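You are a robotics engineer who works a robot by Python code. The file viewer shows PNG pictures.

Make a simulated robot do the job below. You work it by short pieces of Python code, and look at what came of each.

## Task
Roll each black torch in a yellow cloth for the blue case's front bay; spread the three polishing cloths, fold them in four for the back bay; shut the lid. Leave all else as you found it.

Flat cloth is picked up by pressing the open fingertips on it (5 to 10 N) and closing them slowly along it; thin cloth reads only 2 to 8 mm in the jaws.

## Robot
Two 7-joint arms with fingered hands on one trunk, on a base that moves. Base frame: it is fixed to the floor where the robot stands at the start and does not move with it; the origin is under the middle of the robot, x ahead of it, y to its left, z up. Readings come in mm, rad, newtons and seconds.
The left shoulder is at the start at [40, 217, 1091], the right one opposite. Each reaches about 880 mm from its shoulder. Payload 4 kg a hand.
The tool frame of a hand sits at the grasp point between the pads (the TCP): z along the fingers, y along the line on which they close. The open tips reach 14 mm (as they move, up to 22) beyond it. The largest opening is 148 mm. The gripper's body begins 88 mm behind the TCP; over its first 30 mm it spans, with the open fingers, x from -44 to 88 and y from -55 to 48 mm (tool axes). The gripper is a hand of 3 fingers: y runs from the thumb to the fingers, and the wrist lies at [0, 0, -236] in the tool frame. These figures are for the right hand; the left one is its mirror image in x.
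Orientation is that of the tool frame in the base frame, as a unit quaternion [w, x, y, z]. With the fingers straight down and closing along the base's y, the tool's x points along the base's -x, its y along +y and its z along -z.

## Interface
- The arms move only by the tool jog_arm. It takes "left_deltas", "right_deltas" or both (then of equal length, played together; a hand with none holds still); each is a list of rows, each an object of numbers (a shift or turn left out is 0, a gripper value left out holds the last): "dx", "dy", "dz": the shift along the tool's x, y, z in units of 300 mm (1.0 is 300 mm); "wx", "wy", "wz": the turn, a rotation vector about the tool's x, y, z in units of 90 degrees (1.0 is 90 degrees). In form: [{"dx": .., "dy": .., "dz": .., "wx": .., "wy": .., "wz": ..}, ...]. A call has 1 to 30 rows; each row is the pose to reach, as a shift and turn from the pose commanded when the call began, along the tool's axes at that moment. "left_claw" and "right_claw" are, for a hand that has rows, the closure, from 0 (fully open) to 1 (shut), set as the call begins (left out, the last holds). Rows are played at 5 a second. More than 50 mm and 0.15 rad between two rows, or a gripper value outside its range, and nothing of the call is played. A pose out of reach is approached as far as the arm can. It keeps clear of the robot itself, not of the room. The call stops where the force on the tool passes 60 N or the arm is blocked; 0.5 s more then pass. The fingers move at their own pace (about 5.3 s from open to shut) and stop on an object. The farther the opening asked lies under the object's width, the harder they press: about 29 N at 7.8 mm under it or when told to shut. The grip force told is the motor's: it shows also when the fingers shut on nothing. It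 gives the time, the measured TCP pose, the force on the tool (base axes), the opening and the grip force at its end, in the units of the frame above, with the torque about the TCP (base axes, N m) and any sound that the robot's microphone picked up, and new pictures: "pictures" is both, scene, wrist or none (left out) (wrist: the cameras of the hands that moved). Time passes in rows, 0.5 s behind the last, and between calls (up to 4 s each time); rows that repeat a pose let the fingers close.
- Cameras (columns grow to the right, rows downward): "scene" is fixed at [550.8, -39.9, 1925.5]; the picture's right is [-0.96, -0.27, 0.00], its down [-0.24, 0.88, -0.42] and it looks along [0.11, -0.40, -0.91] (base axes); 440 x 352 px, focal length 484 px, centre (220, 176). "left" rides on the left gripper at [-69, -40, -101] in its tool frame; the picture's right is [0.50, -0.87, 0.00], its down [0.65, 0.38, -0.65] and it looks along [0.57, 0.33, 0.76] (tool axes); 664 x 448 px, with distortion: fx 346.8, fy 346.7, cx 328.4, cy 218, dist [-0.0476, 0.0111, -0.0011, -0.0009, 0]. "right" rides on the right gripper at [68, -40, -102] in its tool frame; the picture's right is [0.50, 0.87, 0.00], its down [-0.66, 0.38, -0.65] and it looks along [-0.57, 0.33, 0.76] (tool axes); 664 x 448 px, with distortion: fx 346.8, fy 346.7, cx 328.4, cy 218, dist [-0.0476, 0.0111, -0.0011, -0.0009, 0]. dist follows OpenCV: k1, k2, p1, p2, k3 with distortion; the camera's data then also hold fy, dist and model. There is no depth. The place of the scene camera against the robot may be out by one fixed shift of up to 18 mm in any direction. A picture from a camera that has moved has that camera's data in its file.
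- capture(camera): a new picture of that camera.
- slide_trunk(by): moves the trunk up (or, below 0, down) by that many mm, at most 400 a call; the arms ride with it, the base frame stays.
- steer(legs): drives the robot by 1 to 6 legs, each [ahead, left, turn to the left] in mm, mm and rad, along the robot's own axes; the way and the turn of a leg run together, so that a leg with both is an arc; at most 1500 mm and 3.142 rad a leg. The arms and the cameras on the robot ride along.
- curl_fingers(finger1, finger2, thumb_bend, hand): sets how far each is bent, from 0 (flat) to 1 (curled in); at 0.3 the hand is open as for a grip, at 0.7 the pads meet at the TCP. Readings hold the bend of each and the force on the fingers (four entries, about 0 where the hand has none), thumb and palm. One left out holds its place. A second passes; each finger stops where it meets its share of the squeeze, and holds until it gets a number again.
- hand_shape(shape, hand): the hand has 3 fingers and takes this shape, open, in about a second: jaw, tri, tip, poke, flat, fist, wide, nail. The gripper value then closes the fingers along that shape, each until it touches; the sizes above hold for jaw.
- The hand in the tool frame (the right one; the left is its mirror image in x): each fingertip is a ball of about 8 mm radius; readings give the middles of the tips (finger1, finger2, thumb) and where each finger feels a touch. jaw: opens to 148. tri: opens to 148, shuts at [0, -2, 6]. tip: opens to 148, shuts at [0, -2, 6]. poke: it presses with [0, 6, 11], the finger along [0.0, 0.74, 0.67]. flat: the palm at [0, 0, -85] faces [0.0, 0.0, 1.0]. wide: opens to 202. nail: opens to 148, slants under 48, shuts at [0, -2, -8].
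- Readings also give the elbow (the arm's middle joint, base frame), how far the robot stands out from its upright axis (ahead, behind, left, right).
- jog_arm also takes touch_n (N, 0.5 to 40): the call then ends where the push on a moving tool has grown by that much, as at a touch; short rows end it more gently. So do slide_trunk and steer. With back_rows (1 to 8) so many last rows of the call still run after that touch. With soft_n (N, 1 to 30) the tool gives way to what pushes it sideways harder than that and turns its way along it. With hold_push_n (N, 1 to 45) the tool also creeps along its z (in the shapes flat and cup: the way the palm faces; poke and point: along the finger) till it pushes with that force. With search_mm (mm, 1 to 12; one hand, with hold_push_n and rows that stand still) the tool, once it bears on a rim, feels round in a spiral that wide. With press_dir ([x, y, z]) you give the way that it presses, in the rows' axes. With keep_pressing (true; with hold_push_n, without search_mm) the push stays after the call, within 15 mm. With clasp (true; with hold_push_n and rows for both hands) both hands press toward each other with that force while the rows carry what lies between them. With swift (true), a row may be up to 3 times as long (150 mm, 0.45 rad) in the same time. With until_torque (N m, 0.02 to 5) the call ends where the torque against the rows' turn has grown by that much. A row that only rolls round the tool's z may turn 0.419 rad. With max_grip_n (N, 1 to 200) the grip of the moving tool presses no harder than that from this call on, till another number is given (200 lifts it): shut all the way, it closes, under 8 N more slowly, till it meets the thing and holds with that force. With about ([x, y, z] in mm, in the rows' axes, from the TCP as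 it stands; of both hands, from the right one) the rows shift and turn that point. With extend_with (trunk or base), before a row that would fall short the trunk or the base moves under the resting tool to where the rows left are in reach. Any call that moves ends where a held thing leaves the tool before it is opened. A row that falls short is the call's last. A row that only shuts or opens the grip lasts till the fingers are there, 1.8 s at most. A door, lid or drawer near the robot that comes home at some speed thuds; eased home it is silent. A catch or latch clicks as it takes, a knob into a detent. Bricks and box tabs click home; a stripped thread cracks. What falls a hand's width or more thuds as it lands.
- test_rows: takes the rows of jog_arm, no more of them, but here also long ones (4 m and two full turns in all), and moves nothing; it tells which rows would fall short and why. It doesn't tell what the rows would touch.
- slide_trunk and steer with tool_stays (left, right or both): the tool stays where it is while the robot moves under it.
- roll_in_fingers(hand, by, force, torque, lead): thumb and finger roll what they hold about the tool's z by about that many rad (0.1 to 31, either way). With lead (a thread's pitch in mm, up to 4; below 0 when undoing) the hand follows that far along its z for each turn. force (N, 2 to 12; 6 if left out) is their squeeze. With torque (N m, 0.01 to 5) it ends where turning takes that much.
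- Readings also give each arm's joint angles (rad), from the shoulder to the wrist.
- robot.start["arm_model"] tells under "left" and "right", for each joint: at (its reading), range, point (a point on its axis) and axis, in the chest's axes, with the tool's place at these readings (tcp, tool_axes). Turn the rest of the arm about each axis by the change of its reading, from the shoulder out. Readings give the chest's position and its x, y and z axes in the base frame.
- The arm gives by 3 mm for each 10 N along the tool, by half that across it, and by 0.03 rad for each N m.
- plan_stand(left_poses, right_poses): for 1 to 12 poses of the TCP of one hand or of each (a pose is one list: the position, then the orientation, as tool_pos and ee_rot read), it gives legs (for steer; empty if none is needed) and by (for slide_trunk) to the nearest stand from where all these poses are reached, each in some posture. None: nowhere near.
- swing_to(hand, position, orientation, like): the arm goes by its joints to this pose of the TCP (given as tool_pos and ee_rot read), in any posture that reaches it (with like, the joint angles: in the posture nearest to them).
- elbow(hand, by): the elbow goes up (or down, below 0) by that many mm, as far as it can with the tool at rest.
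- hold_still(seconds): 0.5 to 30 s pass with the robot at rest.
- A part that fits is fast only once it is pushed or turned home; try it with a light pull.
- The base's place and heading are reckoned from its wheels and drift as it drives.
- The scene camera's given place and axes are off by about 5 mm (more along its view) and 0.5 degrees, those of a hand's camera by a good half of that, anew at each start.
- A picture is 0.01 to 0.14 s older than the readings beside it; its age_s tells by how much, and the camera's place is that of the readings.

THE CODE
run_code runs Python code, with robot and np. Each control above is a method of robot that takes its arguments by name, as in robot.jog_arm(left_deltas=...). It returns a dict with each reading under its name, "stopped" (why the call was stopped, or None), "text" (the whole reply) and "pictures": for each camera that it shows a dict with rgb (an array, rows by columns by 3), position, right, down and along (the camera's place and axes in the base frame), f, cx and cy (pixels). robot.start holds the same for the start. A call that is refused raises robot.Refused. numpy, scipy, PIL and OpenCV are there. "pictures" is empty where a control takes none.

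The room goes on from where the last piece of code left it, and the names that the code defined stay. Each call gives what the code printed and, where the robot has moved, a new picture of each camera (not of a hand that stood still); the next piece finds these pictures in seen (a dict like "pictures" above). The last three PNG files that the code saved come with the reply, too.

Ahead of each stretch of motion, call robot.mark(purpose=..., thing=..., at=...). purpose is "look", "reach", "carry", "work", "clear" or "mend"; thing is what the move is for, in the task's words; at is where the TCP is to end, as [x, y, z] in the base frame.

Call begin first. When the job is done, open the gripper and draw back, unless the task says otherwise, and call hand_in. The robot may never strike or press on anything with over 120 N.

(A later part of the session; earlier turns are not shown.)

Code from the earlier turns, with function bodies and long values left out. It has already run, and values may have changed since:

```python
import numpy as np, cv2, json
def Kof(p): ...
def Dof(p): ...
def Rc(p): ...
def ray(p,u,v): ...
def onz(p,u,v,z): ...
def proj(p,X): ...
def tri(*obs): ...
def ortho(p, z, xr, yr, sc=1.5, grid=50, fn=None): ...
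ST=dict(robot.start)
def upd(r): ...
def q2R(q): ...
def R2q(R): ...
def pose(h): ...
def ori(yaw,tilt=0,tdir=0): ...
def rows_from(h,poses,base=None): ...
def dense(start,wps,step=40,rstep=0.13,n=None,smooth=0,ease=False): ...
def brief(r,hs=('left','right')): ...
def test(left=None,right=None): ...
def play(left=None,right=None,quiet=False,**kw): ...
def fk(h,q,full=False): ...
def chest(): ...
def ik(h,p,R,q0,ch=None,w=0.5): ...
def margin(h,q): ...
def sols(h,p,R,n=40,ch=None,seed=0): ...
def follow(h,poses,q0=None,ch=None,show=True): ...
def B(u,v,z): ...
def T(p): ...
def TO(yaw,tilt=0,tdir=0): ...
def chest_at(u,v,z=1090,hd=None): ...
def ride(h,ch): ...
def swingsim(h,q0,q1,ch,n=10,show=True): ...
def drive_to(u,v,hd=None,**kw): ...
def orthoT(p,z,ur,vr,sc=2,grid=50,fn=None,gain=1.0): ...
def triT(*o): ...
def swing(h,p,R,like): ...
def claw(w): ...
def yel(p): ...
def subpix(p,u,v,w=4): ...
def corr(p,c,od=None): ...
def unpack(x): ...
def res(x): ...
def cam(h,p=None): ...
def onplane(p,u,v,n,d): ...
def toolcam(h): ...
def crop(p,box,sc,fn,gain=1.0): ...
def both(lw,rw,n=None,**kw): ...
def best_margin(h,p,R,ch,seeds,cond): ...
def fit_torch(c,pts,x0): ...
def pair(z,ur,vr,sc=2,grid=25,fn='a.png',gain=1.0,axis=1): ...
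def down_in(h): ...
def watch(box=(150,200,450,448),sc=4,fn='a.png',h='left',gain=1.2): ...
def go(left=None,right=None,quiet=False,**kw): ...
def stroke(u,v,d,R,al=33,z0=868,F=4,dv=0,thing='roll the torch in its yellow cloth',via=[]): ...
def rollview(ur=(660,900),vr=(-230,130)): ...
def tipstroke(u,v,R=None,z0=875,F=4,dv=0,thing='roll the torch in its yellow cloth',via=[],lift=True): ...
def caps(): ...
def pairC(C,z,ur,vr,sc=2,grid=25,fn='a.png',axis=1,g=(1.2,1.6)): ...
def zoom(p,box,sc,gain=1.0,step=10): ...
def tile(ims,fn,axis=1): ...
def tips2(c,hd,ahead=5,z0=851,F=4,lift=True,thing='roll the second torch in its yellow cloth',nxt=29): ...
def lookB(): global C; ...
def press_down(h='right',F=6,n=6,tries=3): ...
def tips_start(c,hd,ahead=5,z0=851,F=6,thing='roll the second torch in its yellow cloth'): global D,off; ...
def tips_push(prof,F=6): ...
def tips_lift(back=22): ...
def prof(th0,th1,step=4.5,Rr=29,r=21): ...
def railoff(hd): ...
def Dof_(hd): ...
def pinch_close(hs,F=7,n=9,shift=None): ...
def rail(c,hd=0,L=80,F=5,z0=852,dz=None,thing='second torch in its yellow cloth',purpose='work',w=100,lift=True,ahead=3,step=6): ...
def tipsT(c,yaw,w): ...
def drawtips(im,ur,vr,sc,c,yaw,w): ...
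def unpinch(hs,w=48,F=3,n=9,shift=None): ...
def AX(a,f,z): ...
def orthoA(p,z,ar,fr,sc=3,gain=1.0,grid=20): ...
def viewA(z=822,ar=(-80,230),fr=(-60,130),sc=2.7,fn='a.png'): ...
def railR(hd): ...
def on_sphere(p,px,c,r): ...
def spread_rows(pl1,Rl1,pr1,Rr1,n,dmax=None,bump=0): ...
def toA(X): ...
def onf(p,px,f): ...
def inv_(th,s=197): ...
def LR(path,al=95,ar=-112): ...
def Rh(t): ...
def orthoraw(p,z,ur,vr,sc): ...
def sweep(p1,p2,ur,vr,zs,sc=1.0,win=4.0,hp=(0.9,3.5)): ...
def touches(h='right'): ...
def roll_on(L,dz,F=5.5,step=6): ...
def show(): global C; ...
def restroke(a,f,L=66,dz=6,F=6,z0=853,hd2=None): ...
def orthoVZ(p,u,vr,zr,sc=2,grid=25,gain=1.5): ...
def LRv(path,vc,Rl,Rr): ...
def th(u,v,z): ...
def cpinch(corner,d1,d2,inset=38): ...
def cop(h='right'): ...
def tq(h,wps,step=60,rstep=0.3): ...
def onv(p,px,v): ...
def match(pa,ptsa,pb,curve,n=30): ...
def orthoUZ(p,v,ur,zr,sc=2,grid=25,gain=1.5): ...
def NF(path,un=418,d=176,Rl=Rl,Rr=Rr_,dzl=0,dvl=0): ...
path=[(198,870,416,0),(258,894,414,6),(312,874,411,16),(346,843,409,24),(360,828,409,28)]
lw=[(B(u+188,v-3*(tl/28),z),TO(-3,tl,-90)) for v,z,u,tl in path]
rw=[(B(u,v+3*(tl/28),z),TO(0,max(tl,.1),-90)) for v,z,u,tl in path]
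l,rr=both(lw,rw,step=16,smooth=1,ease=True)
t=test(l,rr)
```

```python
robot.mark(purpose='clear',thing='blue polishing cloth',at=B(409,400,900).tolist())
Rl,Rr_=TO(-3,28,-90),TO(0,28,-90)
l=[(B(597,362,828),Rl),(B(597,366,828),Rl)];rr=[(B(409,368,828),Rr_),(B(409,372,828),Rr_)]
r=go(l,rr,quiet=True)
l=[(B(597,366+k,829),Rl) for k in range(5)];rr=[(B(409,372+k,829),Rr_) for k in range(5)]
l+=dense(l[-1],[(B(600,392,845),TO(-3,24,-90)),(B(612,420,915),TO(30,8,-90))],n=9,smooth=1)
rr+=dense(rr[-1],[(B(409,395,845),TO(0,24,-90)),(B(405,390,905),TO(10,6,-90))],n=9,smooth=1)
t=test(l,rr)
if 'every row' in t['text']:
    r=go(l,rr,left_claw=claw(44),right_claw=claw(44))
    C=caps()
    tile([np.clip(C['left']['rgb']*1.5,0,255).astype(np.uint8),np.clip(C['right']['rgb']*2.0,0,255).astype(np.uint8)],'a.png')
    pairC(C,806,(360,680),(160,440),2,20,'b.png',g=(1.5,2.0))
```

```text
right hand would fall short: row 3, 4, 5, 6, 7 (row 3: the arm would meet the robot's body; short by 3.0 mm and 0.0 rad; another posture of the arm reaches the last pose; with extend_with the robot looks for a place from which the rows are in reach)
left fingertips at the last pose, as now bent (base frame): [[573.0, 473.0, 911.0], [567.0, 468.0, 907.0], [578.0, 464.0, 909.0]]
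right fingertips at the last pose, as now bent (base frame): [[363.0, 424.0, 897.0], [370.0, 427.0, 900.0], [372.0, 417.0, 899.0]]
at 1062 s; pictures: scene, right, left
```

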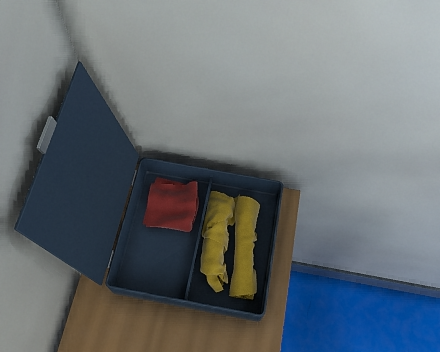

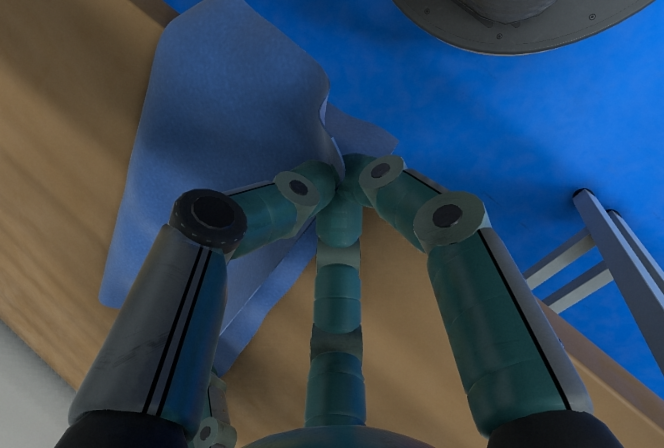

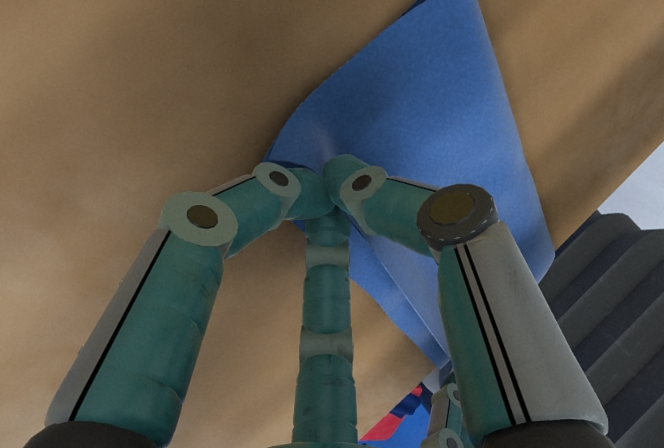

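```python
l=[(B(597,366+k,829),Rl) for k in range(5)];rr=[(B(409,372+k,829),TO(0,28-1.5*(k+1),-90)) for k in range(5)]
l+=dense(l[-1],[(B(600,392,845),TO(-3,24,-90)),(B(605,405,900),TO(15,22,-90))],n=6,smooth=1)
rr+=dense(rr[-1],[(B(409,394,845),TO(0,10,-90)),(B(415,385,895),TO(12,2,-90))],n=6,smooth=1)
l+=dense(l[-1],[(B(590,385,945),TO(60,28,-88)),(B(546,351,945),TO(100,35,-85))],n=13,smooth=1)
rr+=dense(rr[-1],[(B(450,260,905),TO(50,6,0)),(B(500,141,890),TO(90,28,0))],n=13,smooth=1)
t=test(l,rr)
if 'every row' in t['text']:
    r=go(l[:11],rr[:11],left_claw=claw(44),right_claw=claw(44),quiet=True)
    C=caps()
    tile([np.clip(C['left']['rgb']*1.5,0,255).astype(np.uint8),np.clip(C['right']['rgb']*2.0,0,255).astype(np.uint8)],'a.png')
    pairC(C,806,(360,680),(160,440),2,20,'b.png',g=(1.5,2.0))
    L_,R_=l[11:],rr[11:]
```

```text
every row is in reach
left fingertips at the last pose, as now bent (base frame): [[512.0, 394.0, 941.0], [514.0, 385.0, 943.0], [522.0, 394.0, 939.0]]
right fingertips at the last pose, as now bent (base frame): [[489.0, 177.0, 882.0], [486.0, 184.0, 885.0], [495.0, 184.0, 888.0]]
at 1064 s; pictures: scene, right, left, a.png, b.png
```

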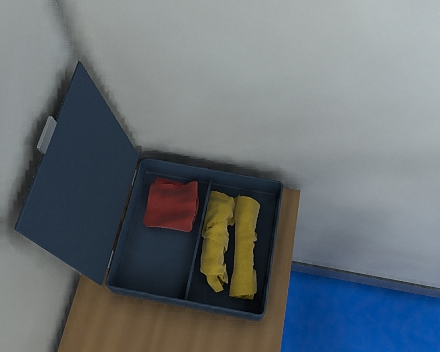

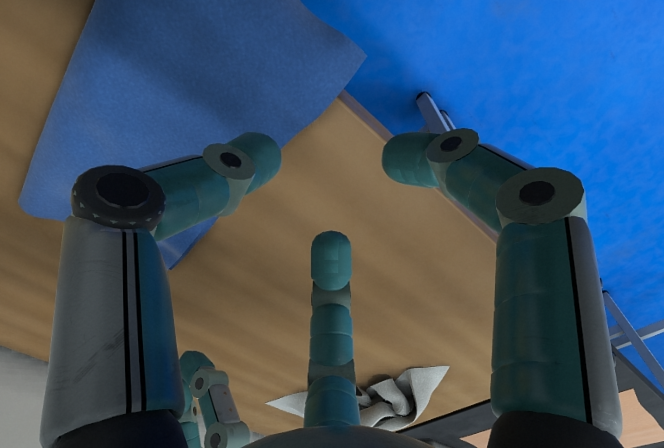

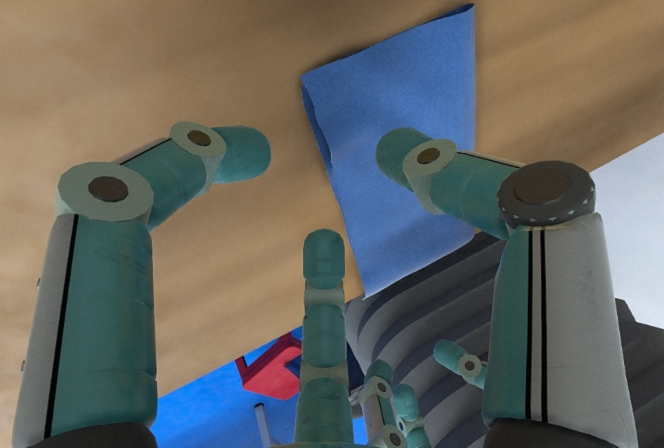

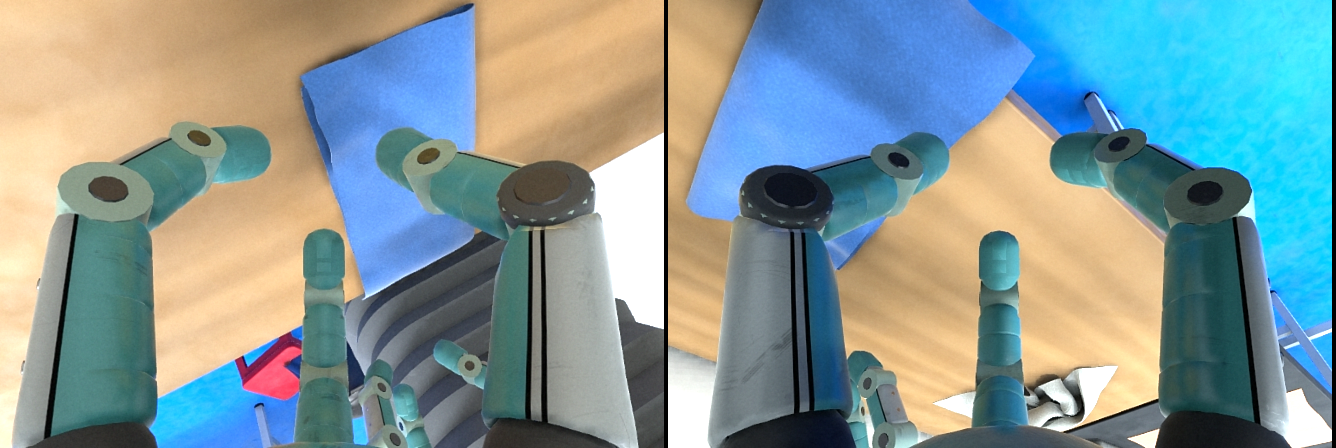

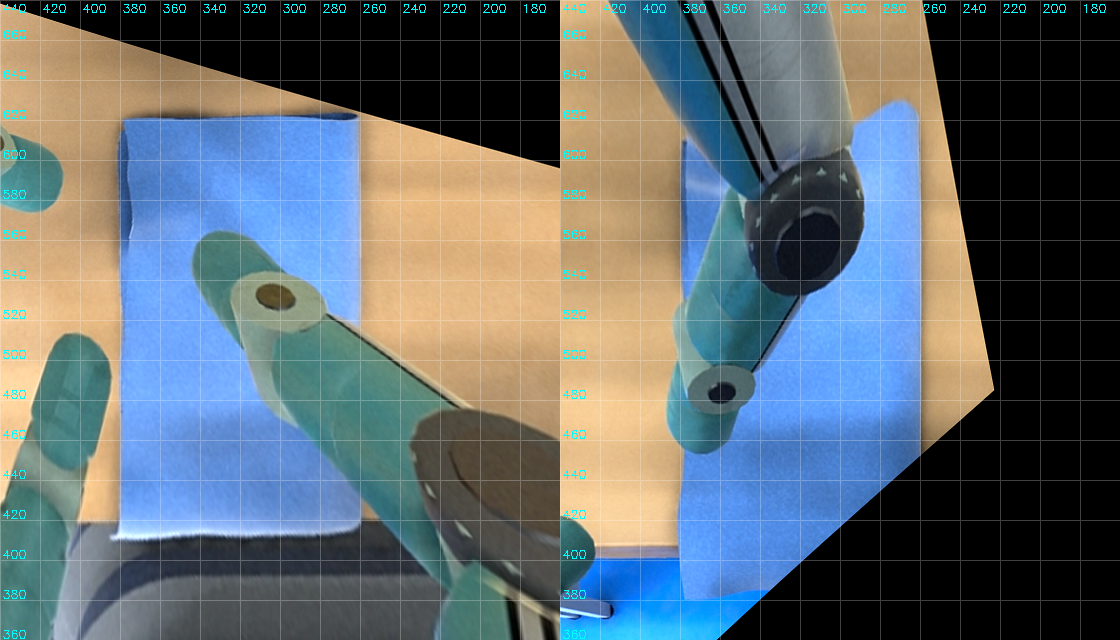

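```python
robot.mark(purpose='reach',thing='blue polishing cloth',at=B(385,320,890).tolist())
r=go(L_,R_,left_claw=claw(90),right_claw=claw(12),quiet=True)
r=drive_to(-15,425)
C=caps()
tile([np.clip(C['left']['rgb']*1.5,0,255).astype(np.uint8),np.clip(C['right']['rgb']*2.0,0,255).astype(np.uint8)],'a.png')
```

```text
t 1070.0 stopped None
left pos [384.  557.8 944.8] z [0.09, -0.57, -0.82] y [-0.97, -0.23, 0.05] F [-0.6, -0.4, -0.6] w 89.7 gf 0.0 ff [0.0, 0.0, 0.0, 0.0, 0.0, 0.1] q [0.998, 0.792, -0.981, 2.039, -2.084, 1.562, 0.796] elb [190.0, 901.0, 1064.0]
right pos [353.6 344.1 890.4] z [0.47, 0.04, -0.88] y [-0.88, -0.07, -0.47] F [-0.2, -0.7, -0.4] w 12.5 gf 0.0 ff [0.0, 0.0, 0.0, 0.1, 0.0, 0.0] q [1.105, 0.543, -1.482, 2.466, 1.628, -2.431, -0.471] elb [313.0, 70.0, 1054.0]
robot [-50.3, 422.3, 0.08] [-14.3 425.    0. ] [-46.3, 421.8, 1198.0]
at 1070 s; pictures: scene, right, left, a.png
```

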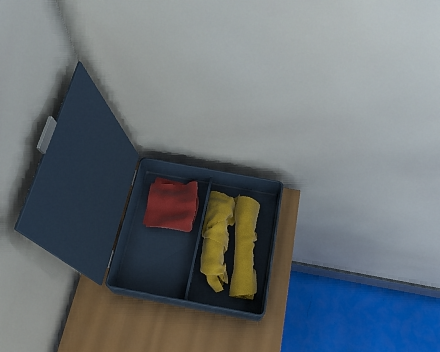

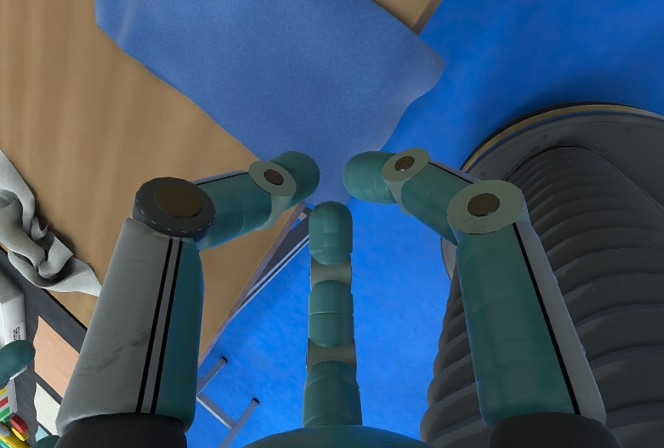

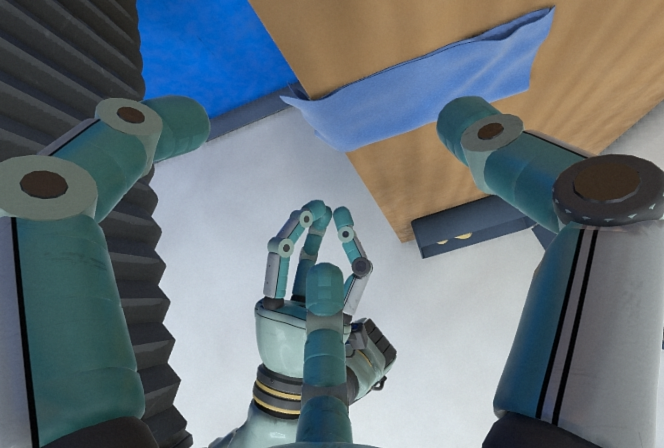

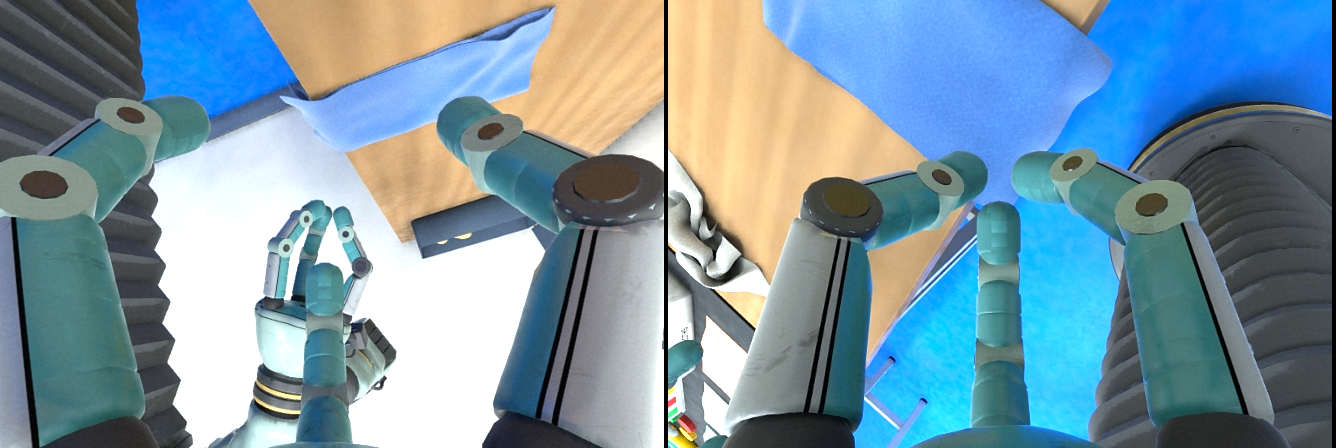

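```python
L,Rr=C['left'],C['right']
tile([np.rot90(zoom(L,(265,65,375,165),6,1.5,10),2),zoom(Rr,(280,0,470,230),3,2.4,20)],'a.png')
print('edge',[np.round(T(onz(L,*p,800)),1).tolist() for p in [(252,0),(300,82),(350,158),(400,238)]],[np.round(T(onz(Rr,*p,800)),1).tolist() for p in [(432,0),(413,27),(296,208),(250,288)]])
print('left corner',[onv(L,(281,97),v) for v in (375,382)],'far',[np.round(T(onz(L,*p,804))).tolist() for p in [(555,7),(530,85)]])
match(Rr,[(444,66),(430,90),(405,110),(385,143)],L,[(281,97),(295,108),(310,125),(325,143),(338,152)])
```

```text
edge [[411.9, 489.8, 800.0], [410.7, 405.0, 800.0], [414.9, 231.8, 800.0], [425.8, -469.8, 800.0]] [[409.6, 241.0, 800.0], [410.2, 255.4, 800.0], [409.3, 391.7, 800.0], [404.4, 492.4, 800.0]]
left corner [[384.0, 375.0, 783.6], [385.9, 382.0, 788.9]] far [[618.0, 379.0, 804.0], [629.0, 263.0, 804.0]]
(444, 66) [317.0, 134.0] [388.0, 264.0, 769.0] [0.1, 0.1]
(430, 90) [312.0, 127.0] [386.0, 279.0, 767.0] [0.0, 0.0]
(405, 110) [313.0, 128.0] [390.0, 296.0, 778.0] [0.0, 0.0]
(385, 143) [303.0, 117.0] [388.0, 321.0, 776.0] [0.1, 0.1]
at 1070 s; pictures: a.png
```

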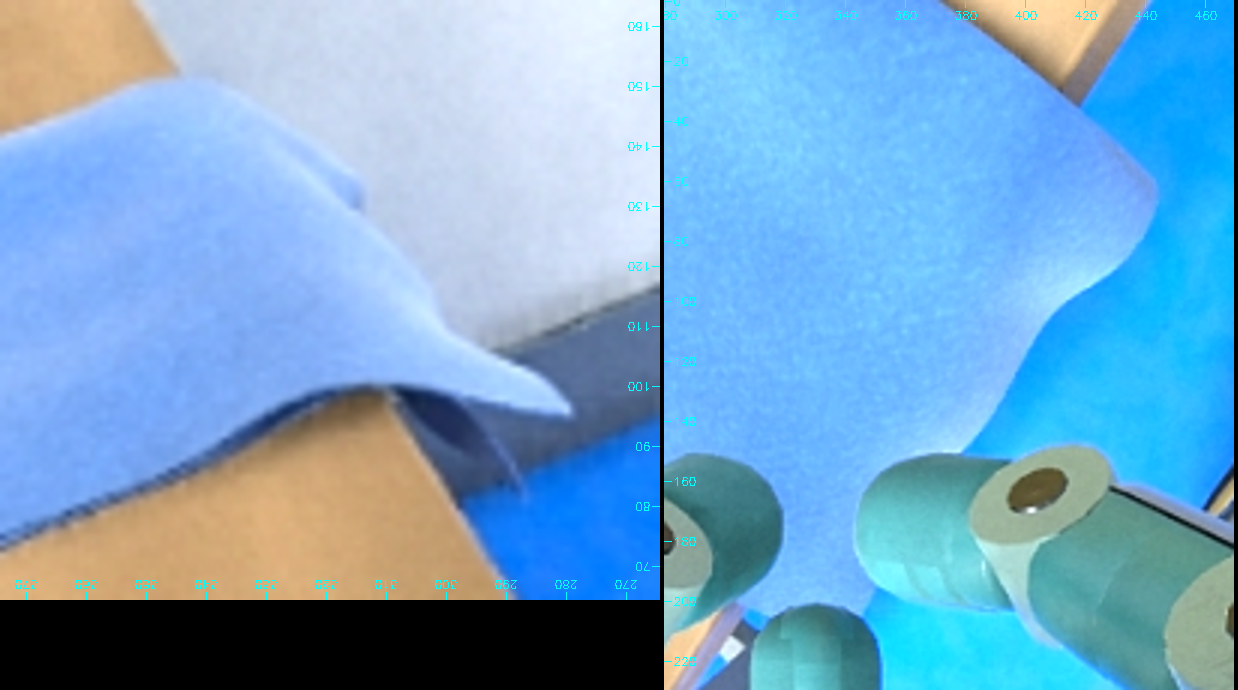

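```python
print(onv(L,(287,82),377))
r=upd(robot.curl_fingers(finger1=.68,finger2=.68,thumb_bend=.18,hand='right'));print(ST['right_bend'],ST['right_fingertips'])
R=TO(90,46,0)
robot.mark(purpose='reach',thing='blue polishing cloth',at=B(405,320,758).tolist())
rows=dense(pose('right'),[(B(358,320,830),TO(90,38,0)),(B(356,320,785),TO(90,44,0)),(B(366,320,757),R),(B(385,320,756),R),(B(404,320,757),R)],step=22,smooth=0,ease=True)
t=test(None,rows)
```

```text
[393.6, 377.0, 772.4]
[0.68, 0.68, 0.34] [[10.1, 5.5, 5.0], [-10.4, 6.4, 6.4], [0.4, -85.9, 3.5]]
every row is in reach
right fingertips at the last pose, as now bent (base frame): [[377.0, 344.0, 749.0], [375.0, 364.0, 749.0], [437.0, 359.0, 817.0]]
at 1071 s; pictures: scene, right
```

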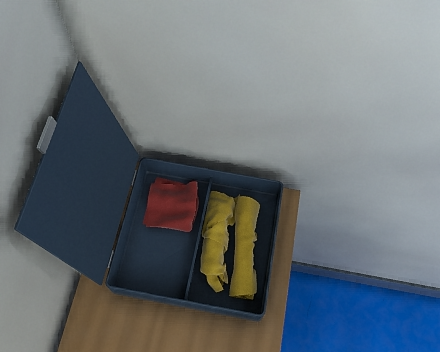

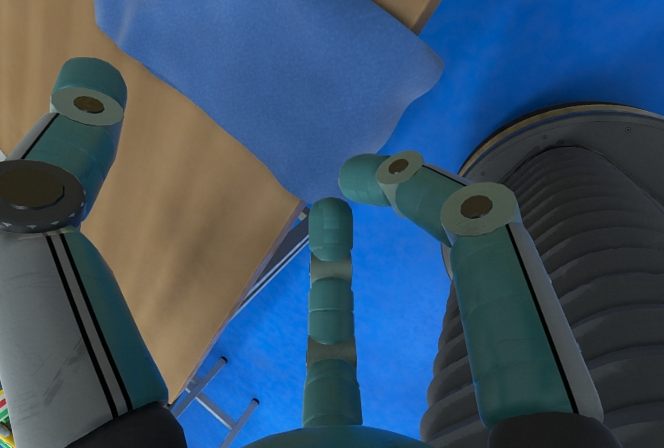

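```python
r=go(None,rows[:-3],quiet=True);print(ST['right_bend'],ST['right_fingertips'],T(pose('right')[0]))
r=go(None,rows[-3:],touch_n=5)
C=caps();tile([np.rot90(zoom(C['left'],(225,40,385,190),4.5,1.4,20),2),np.clip(C['right']['rgb']*1.9,0,255).astype(np.uint8)],'a.png')
```

```text
[0.68, 0.68, 0.28] [[10.1, 5.5, 5.0], [-10.4, 6.4, 6.4], [-0.2, -100.0, -2.3]] [361.8 320.1 767.9]
t 1075.8 stopped None
right pos [375.5 353.3 757.8] z [0.72, 0.06, -0.69] y [-0.69, -0.06, -0.72] F [-1.0, -0.7, -1.2] w 92.0 gf 0.1 ff [0.0, 0.0, 0.1, 0.0, 0.0, 0.0] q [0.895, 0.517, -1.887, 2.166, 0.599, -2.014, -0.632] elb [271.0, 74.0, 984.0]
  > right joints allow a turn about the tool's z of: [3.665, -2.967]
at 1076 s; pictures: scene, right, a.png
```

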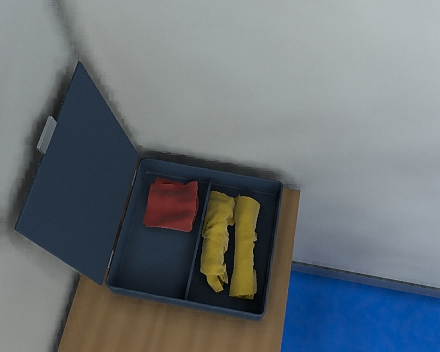

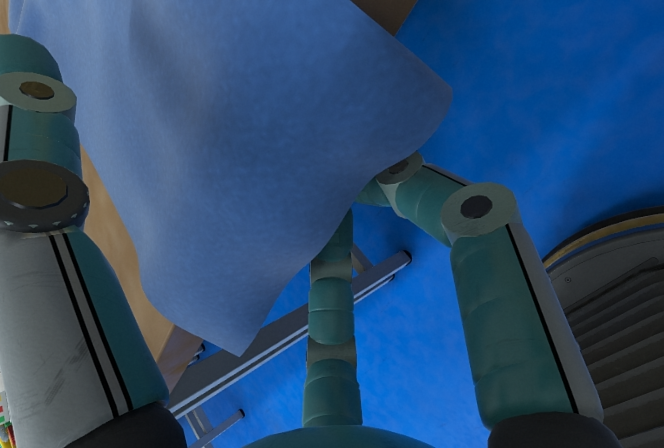

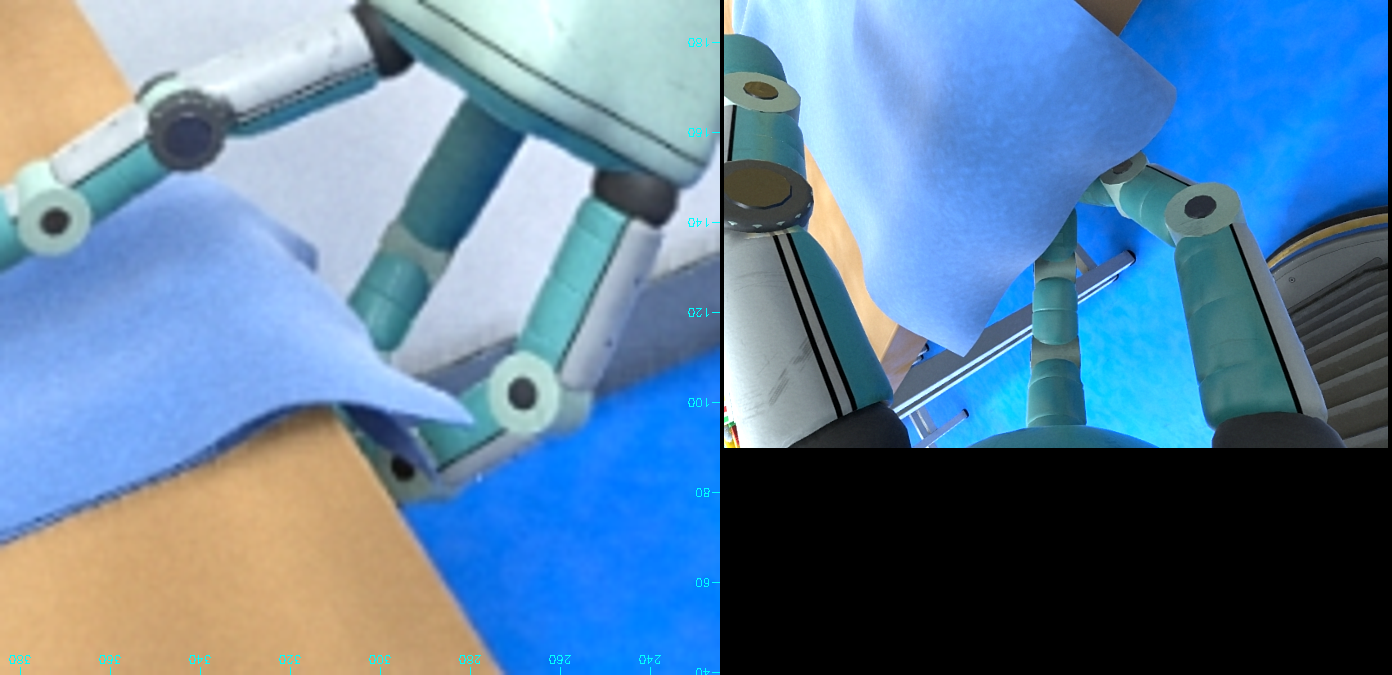

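```python
R=TO(90,46,0)
robot.mark(purpose='reach',thing='blue polishing cloth',at=B(402,320,817).tolist())
rows=dense(pose('right'),[(B(403,320,767),R),(B(397,320,780),R),(B(397,320,808),R),(B(401,320,817),R)],step=9)
r=go(None,rows)
C=caps();tile([np.rot90(zoom(C['left'],(235,60,395,210),4.5,1.4,20),2),np.clip(C['right']['rgb']*1.9,0,255).astype(np.uint8)],'a.png')
```

```text
t 1077.6 stopped None
right pos [373.1 352.8 817. ] z [0.72, 0.06, -0.69] y [-0.69, -0.05, -0.72] F [0.0, -0.2, -0.7] w 92.3 gf 0.1 ff [0.1, 0.1, 0.1, 0.1, 0.0, 0.1] q [0.923, 0.536, -1.772, 2.334, 0.81, -2.232, -0.599] elb [277.0, 69.0, 996.0]
  > right joints allow a turn about the tool's z of: [3.665, -3.142]
at 1078 s; pictures: scene, right, a.png
```

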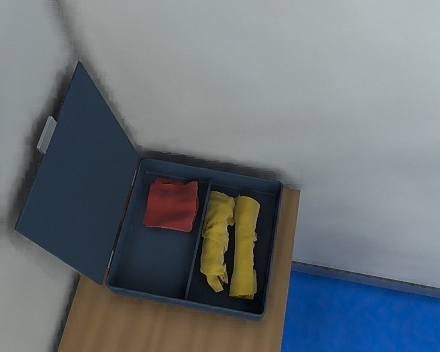

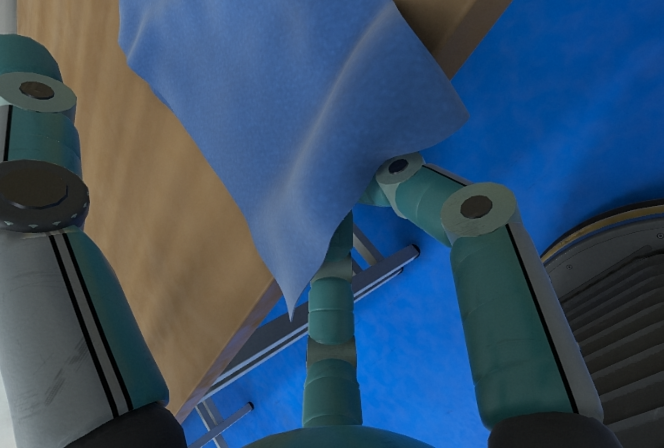

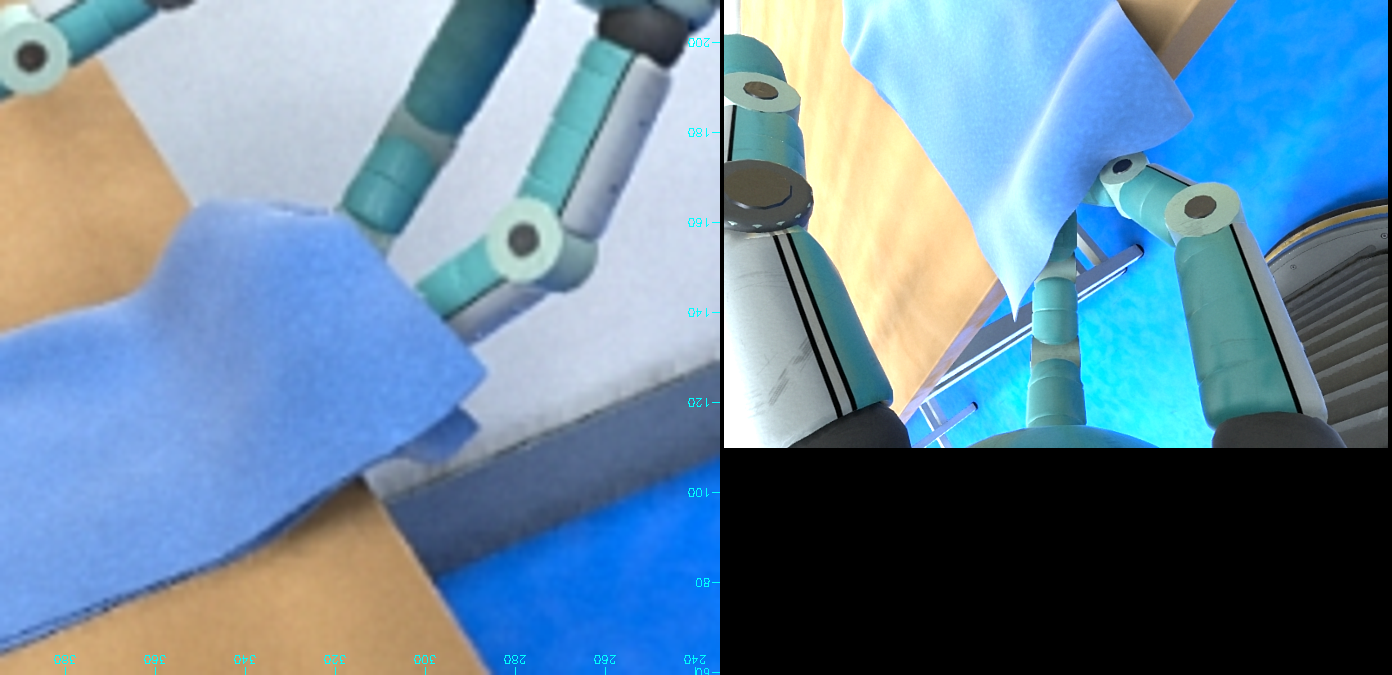

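```python
robot.mark(purpose='work',thing='blue polishing cloth',at=B(346,320,918).tolist())
r=upd(robot.curl_fingers(finger1=.74,finger2=.74,thumb_bend=.80,hand='right'));print(ST['right_bend'],ST['right_fingertips'])
if ST['right_bend'][2]<.67: r=upd(robot.hold_still(seconds=0.6));print(ST['right_bend'],ST['right_fingertips'])
C=caps();a=zoom(C['right'],(220,60,500,340),2,1.9,20)
rows=dense(pose('right'),[(B(385,320,850),TO(90,32,0)),(B(362,320,890),TO(90,18,0)),(B(346,320,918),TO(90,8,0))],step=16,smooth=1,ease=True)
t=test(None,rows)
if 'every row' in t['text']:
    r=go(None,rows)
    C=caps();tile([a,np.rot90(zoom(C['left'],(215,30,470,270),3,1.3,20),2)],'a.png')
    pairC(C,805,(350,550),(230,410),3,10,'b.png')
```

```text
[0.71, 0.71, 0.68] [[4.8, 6.5, 4.0], [-6.5, 5.0, 2.3], [-0.3, -9.3, 5.1]]
every row is in reach
right fingertips at the last pose, as now bent (base frame): [[312.0, 343.0, 913.0], [312.0, 354.0, 914.0], [327.0, 350.0, 914.0]]
t 1081.4 stopped None
right pos [317.2 348.8 918.3] z [0.14, 0.01, -0.99] y [-0.99, -0.09, -0.14] F [0.4, -0.3, 0.1] w 1.6 gf 0.2 ff [0.0, 0.2, 0.0, 0.0, 0.0, 0.0] q [1.349, 0.536, -1.496, 2.363, 2.002, -2.122, -0.623] elb [340.0, 74.0, 1129.0]
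  > right joints allow a turn about the tool's z of: [3.84, -2.793]
at 1081 s; pictures: scene, right, a.png, b.png
```

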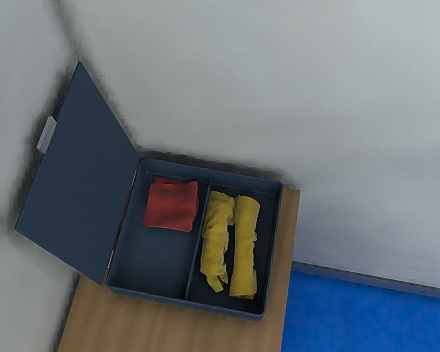

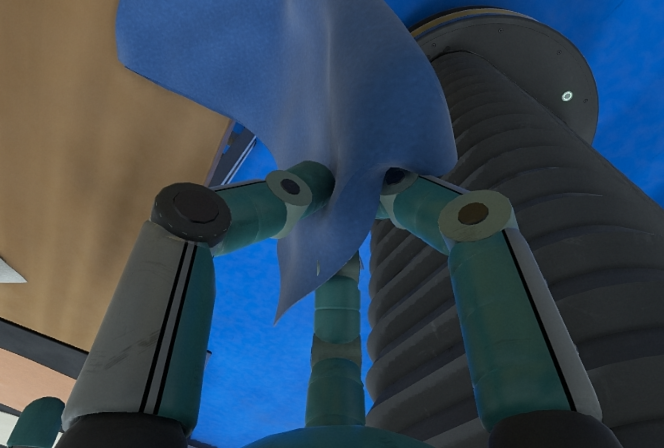

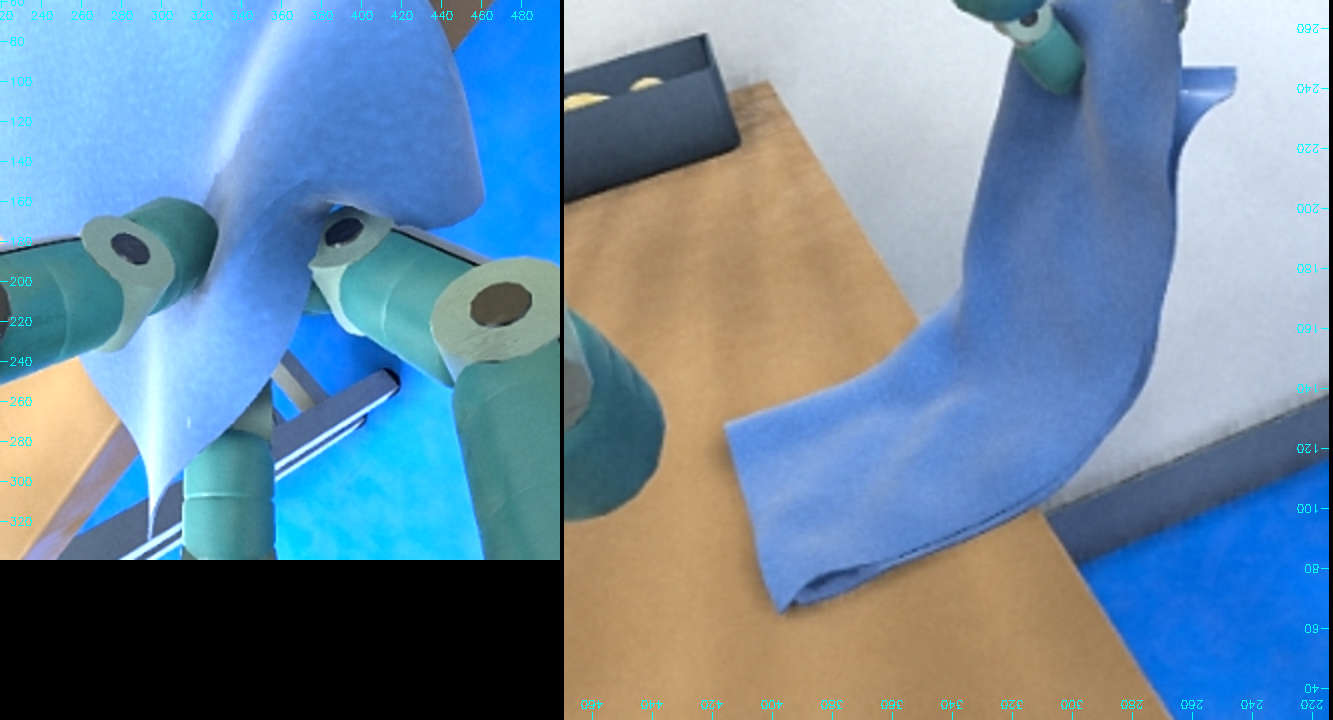

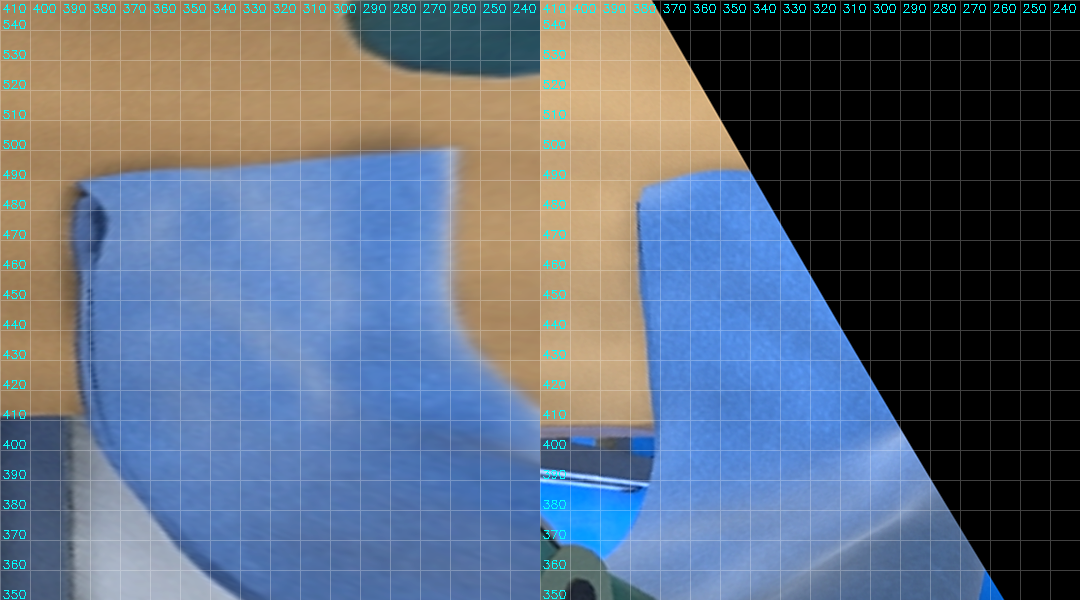

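```python
robot.mark(purpose='work',thing='blue polishing cloth',at=B(464,323,846).tolist())
rows=dense(pose('right'),[(B(378,320,916),TO(91,2,180)),(B(410,321,908),TO(92,12,180)),(B(440,322,891),TO(93,24,180)),(B(457,323,868),TO(94,35,180)),(B(465,324,846),TO(94,42,180))],step=13,smooth=1,ease=True)
t=test(None,rows)
if 'every row' in t['text']:
    r=go(None,rows)
    C=caps();tile([np.rot90(zoom(C['left'],(250,30,450,230),3.6,1.3,20),2),np.clip(C['right']['rgb']*1.9,0,255).astype(np.uint8)],'a.png')
    pairC(C,812,(350,550),(230,410),3,10,'b.png')
```

```text
every row is in reach
right fingertips at the last pose, as now bent (base frame): [[429.0, 356.0, 848.0], [428.0, 367.0, 848.0], [440.0, 364.0, 837.0]]
t 1085.4 stopped None
right pos [437.2 363.3 846. ] z [-0.67, -0.05, -0.74] y [-0.73, -0.13, 0.67] F [1.8, 0.5, 1.5] w 1.3 gf 0.0 ff [0.1, 0.0, 0.0, 0.0, 0.0, 0.1] q [1.281, 0.077, -1.552, 0.614, 2.824, -2.559, -1.602] elb [356.0, 239.0, 1095.0]
  > right joints allow a turn about the tool's z of: [4.712, -1.571]
at 1085 s; pictures: scene, right, a.png, b.png
```

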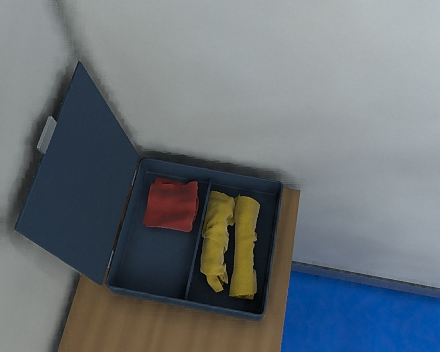

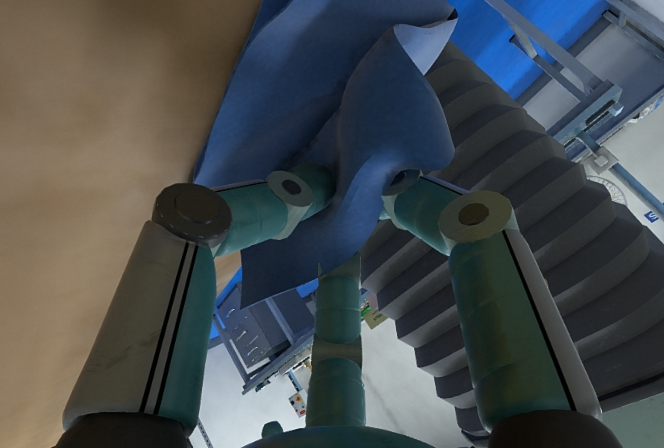

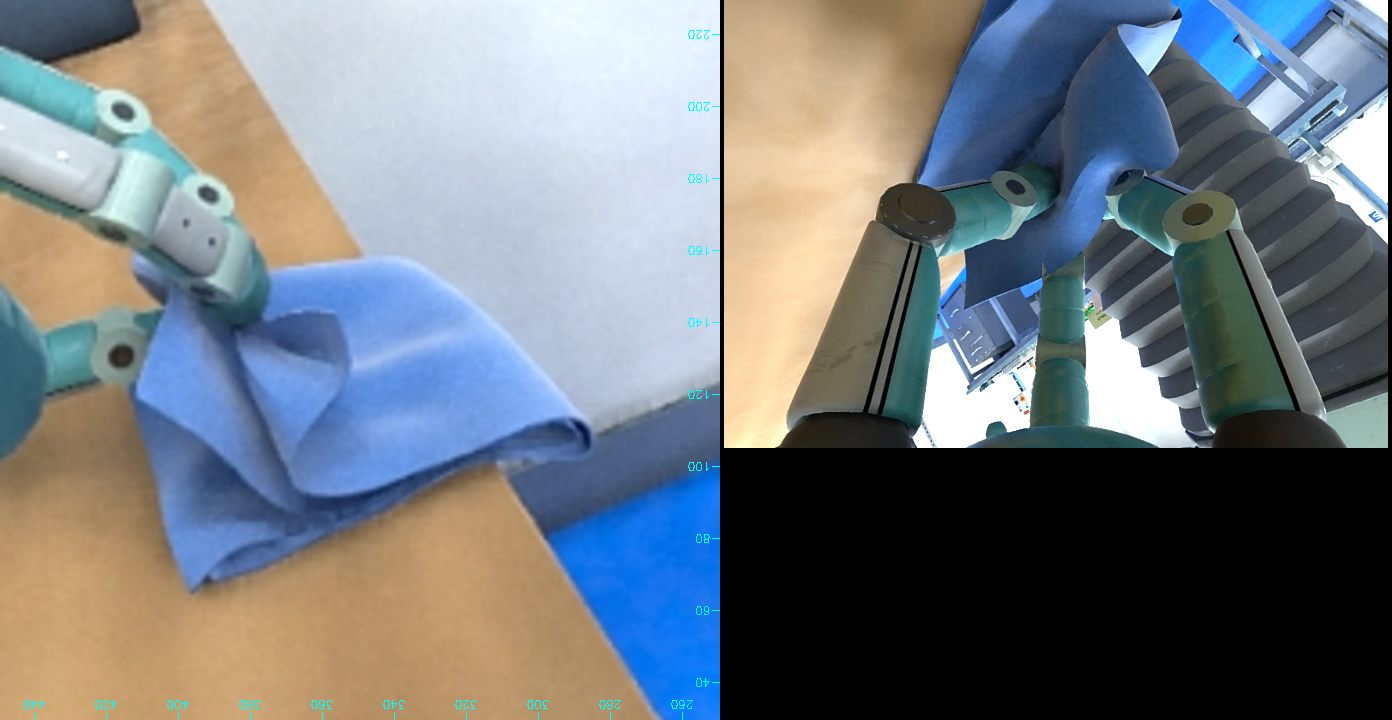

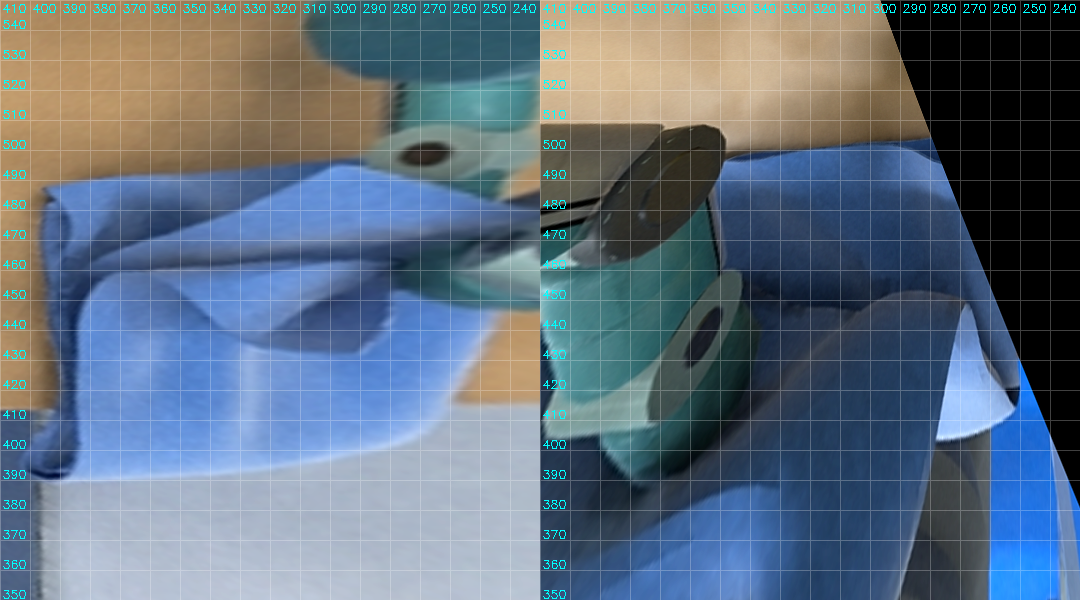

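```python
rows=dense(pose('right'),[(B(478,324,841),TO(94,43,180))],step=7)
t=test(None,rows)
r=go(None,rows,quiet=True)
robot.mark(purpose='clear',thing='blue polishing cloth',at=B(530,322,890).tolist())
r=upd(robot.curl_fingers(finger1=.68,finger2=.68,thumb_bend=.58,hand='right'));print(ST['right_bend'],ST['right_fingertips'],ST['right_ft_force'])
rows=dense(pose('right'),[(B(503,324,845),TO(94,34,180)),(B(530,324,857),TO(93,22,180)),(B(530,322,890),TO(92,8,180))],step=18,smooth=1,ease=True)
t=test(None,rows)
if 'every row' in t['text']:
    r=go(None,rows)
    C=caps();tile([np.rot90(zoom(C['left'],(250,30,450,230),3.6,1.3,20),2),np.clip(C['right']['rgb']*1.9,0,255).astype(np.uint8)],'a.png')
    pairC(C,812,(350,550),(230,410),3,10,'b.png')
```

```text
every row is in reach
right fingertips at the last pose, as now bent (base frame): [[440.0, 357.0, 843.0], [440.0, 368.0, 843.0], [451.0, 363.0, 833.0]]
[0.68, 0.69, 0.57] [[10.2, 4.9, 5.7], [-9.1, 5.2, 6.2], [0.4, -32.1, 6.8]] [1.9, 1.1, 1.7]
every row is in reach
right fingertips at the last pose, as now bent (base frame): [[496.0, 355.0, 885.0], [494.0, 374.0, 885.0], [531.0, 370.0, 879.0]]
t 1090.3 stopped None
right pos [500.4 365.9 890.2] z [-0.15, -0.01, -0.99] y [-0.98, -0.13, 0.15] F [0.6, 0.2, 0.2] w 23.9 gf 0.0 ff [0.1, 0.0, 0.0, 0.0, 0.0, 0.0] q [1.201, 0.288, -1.121, 1.292, 2.138, -2.377, -1.389] elb [349.0, 158.0, 1082.0]
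  > right joints allow a turn about the tool's z of: [5.236, -1.745]
at 1090 s; pictures: scene, right, a.png, b.png
```

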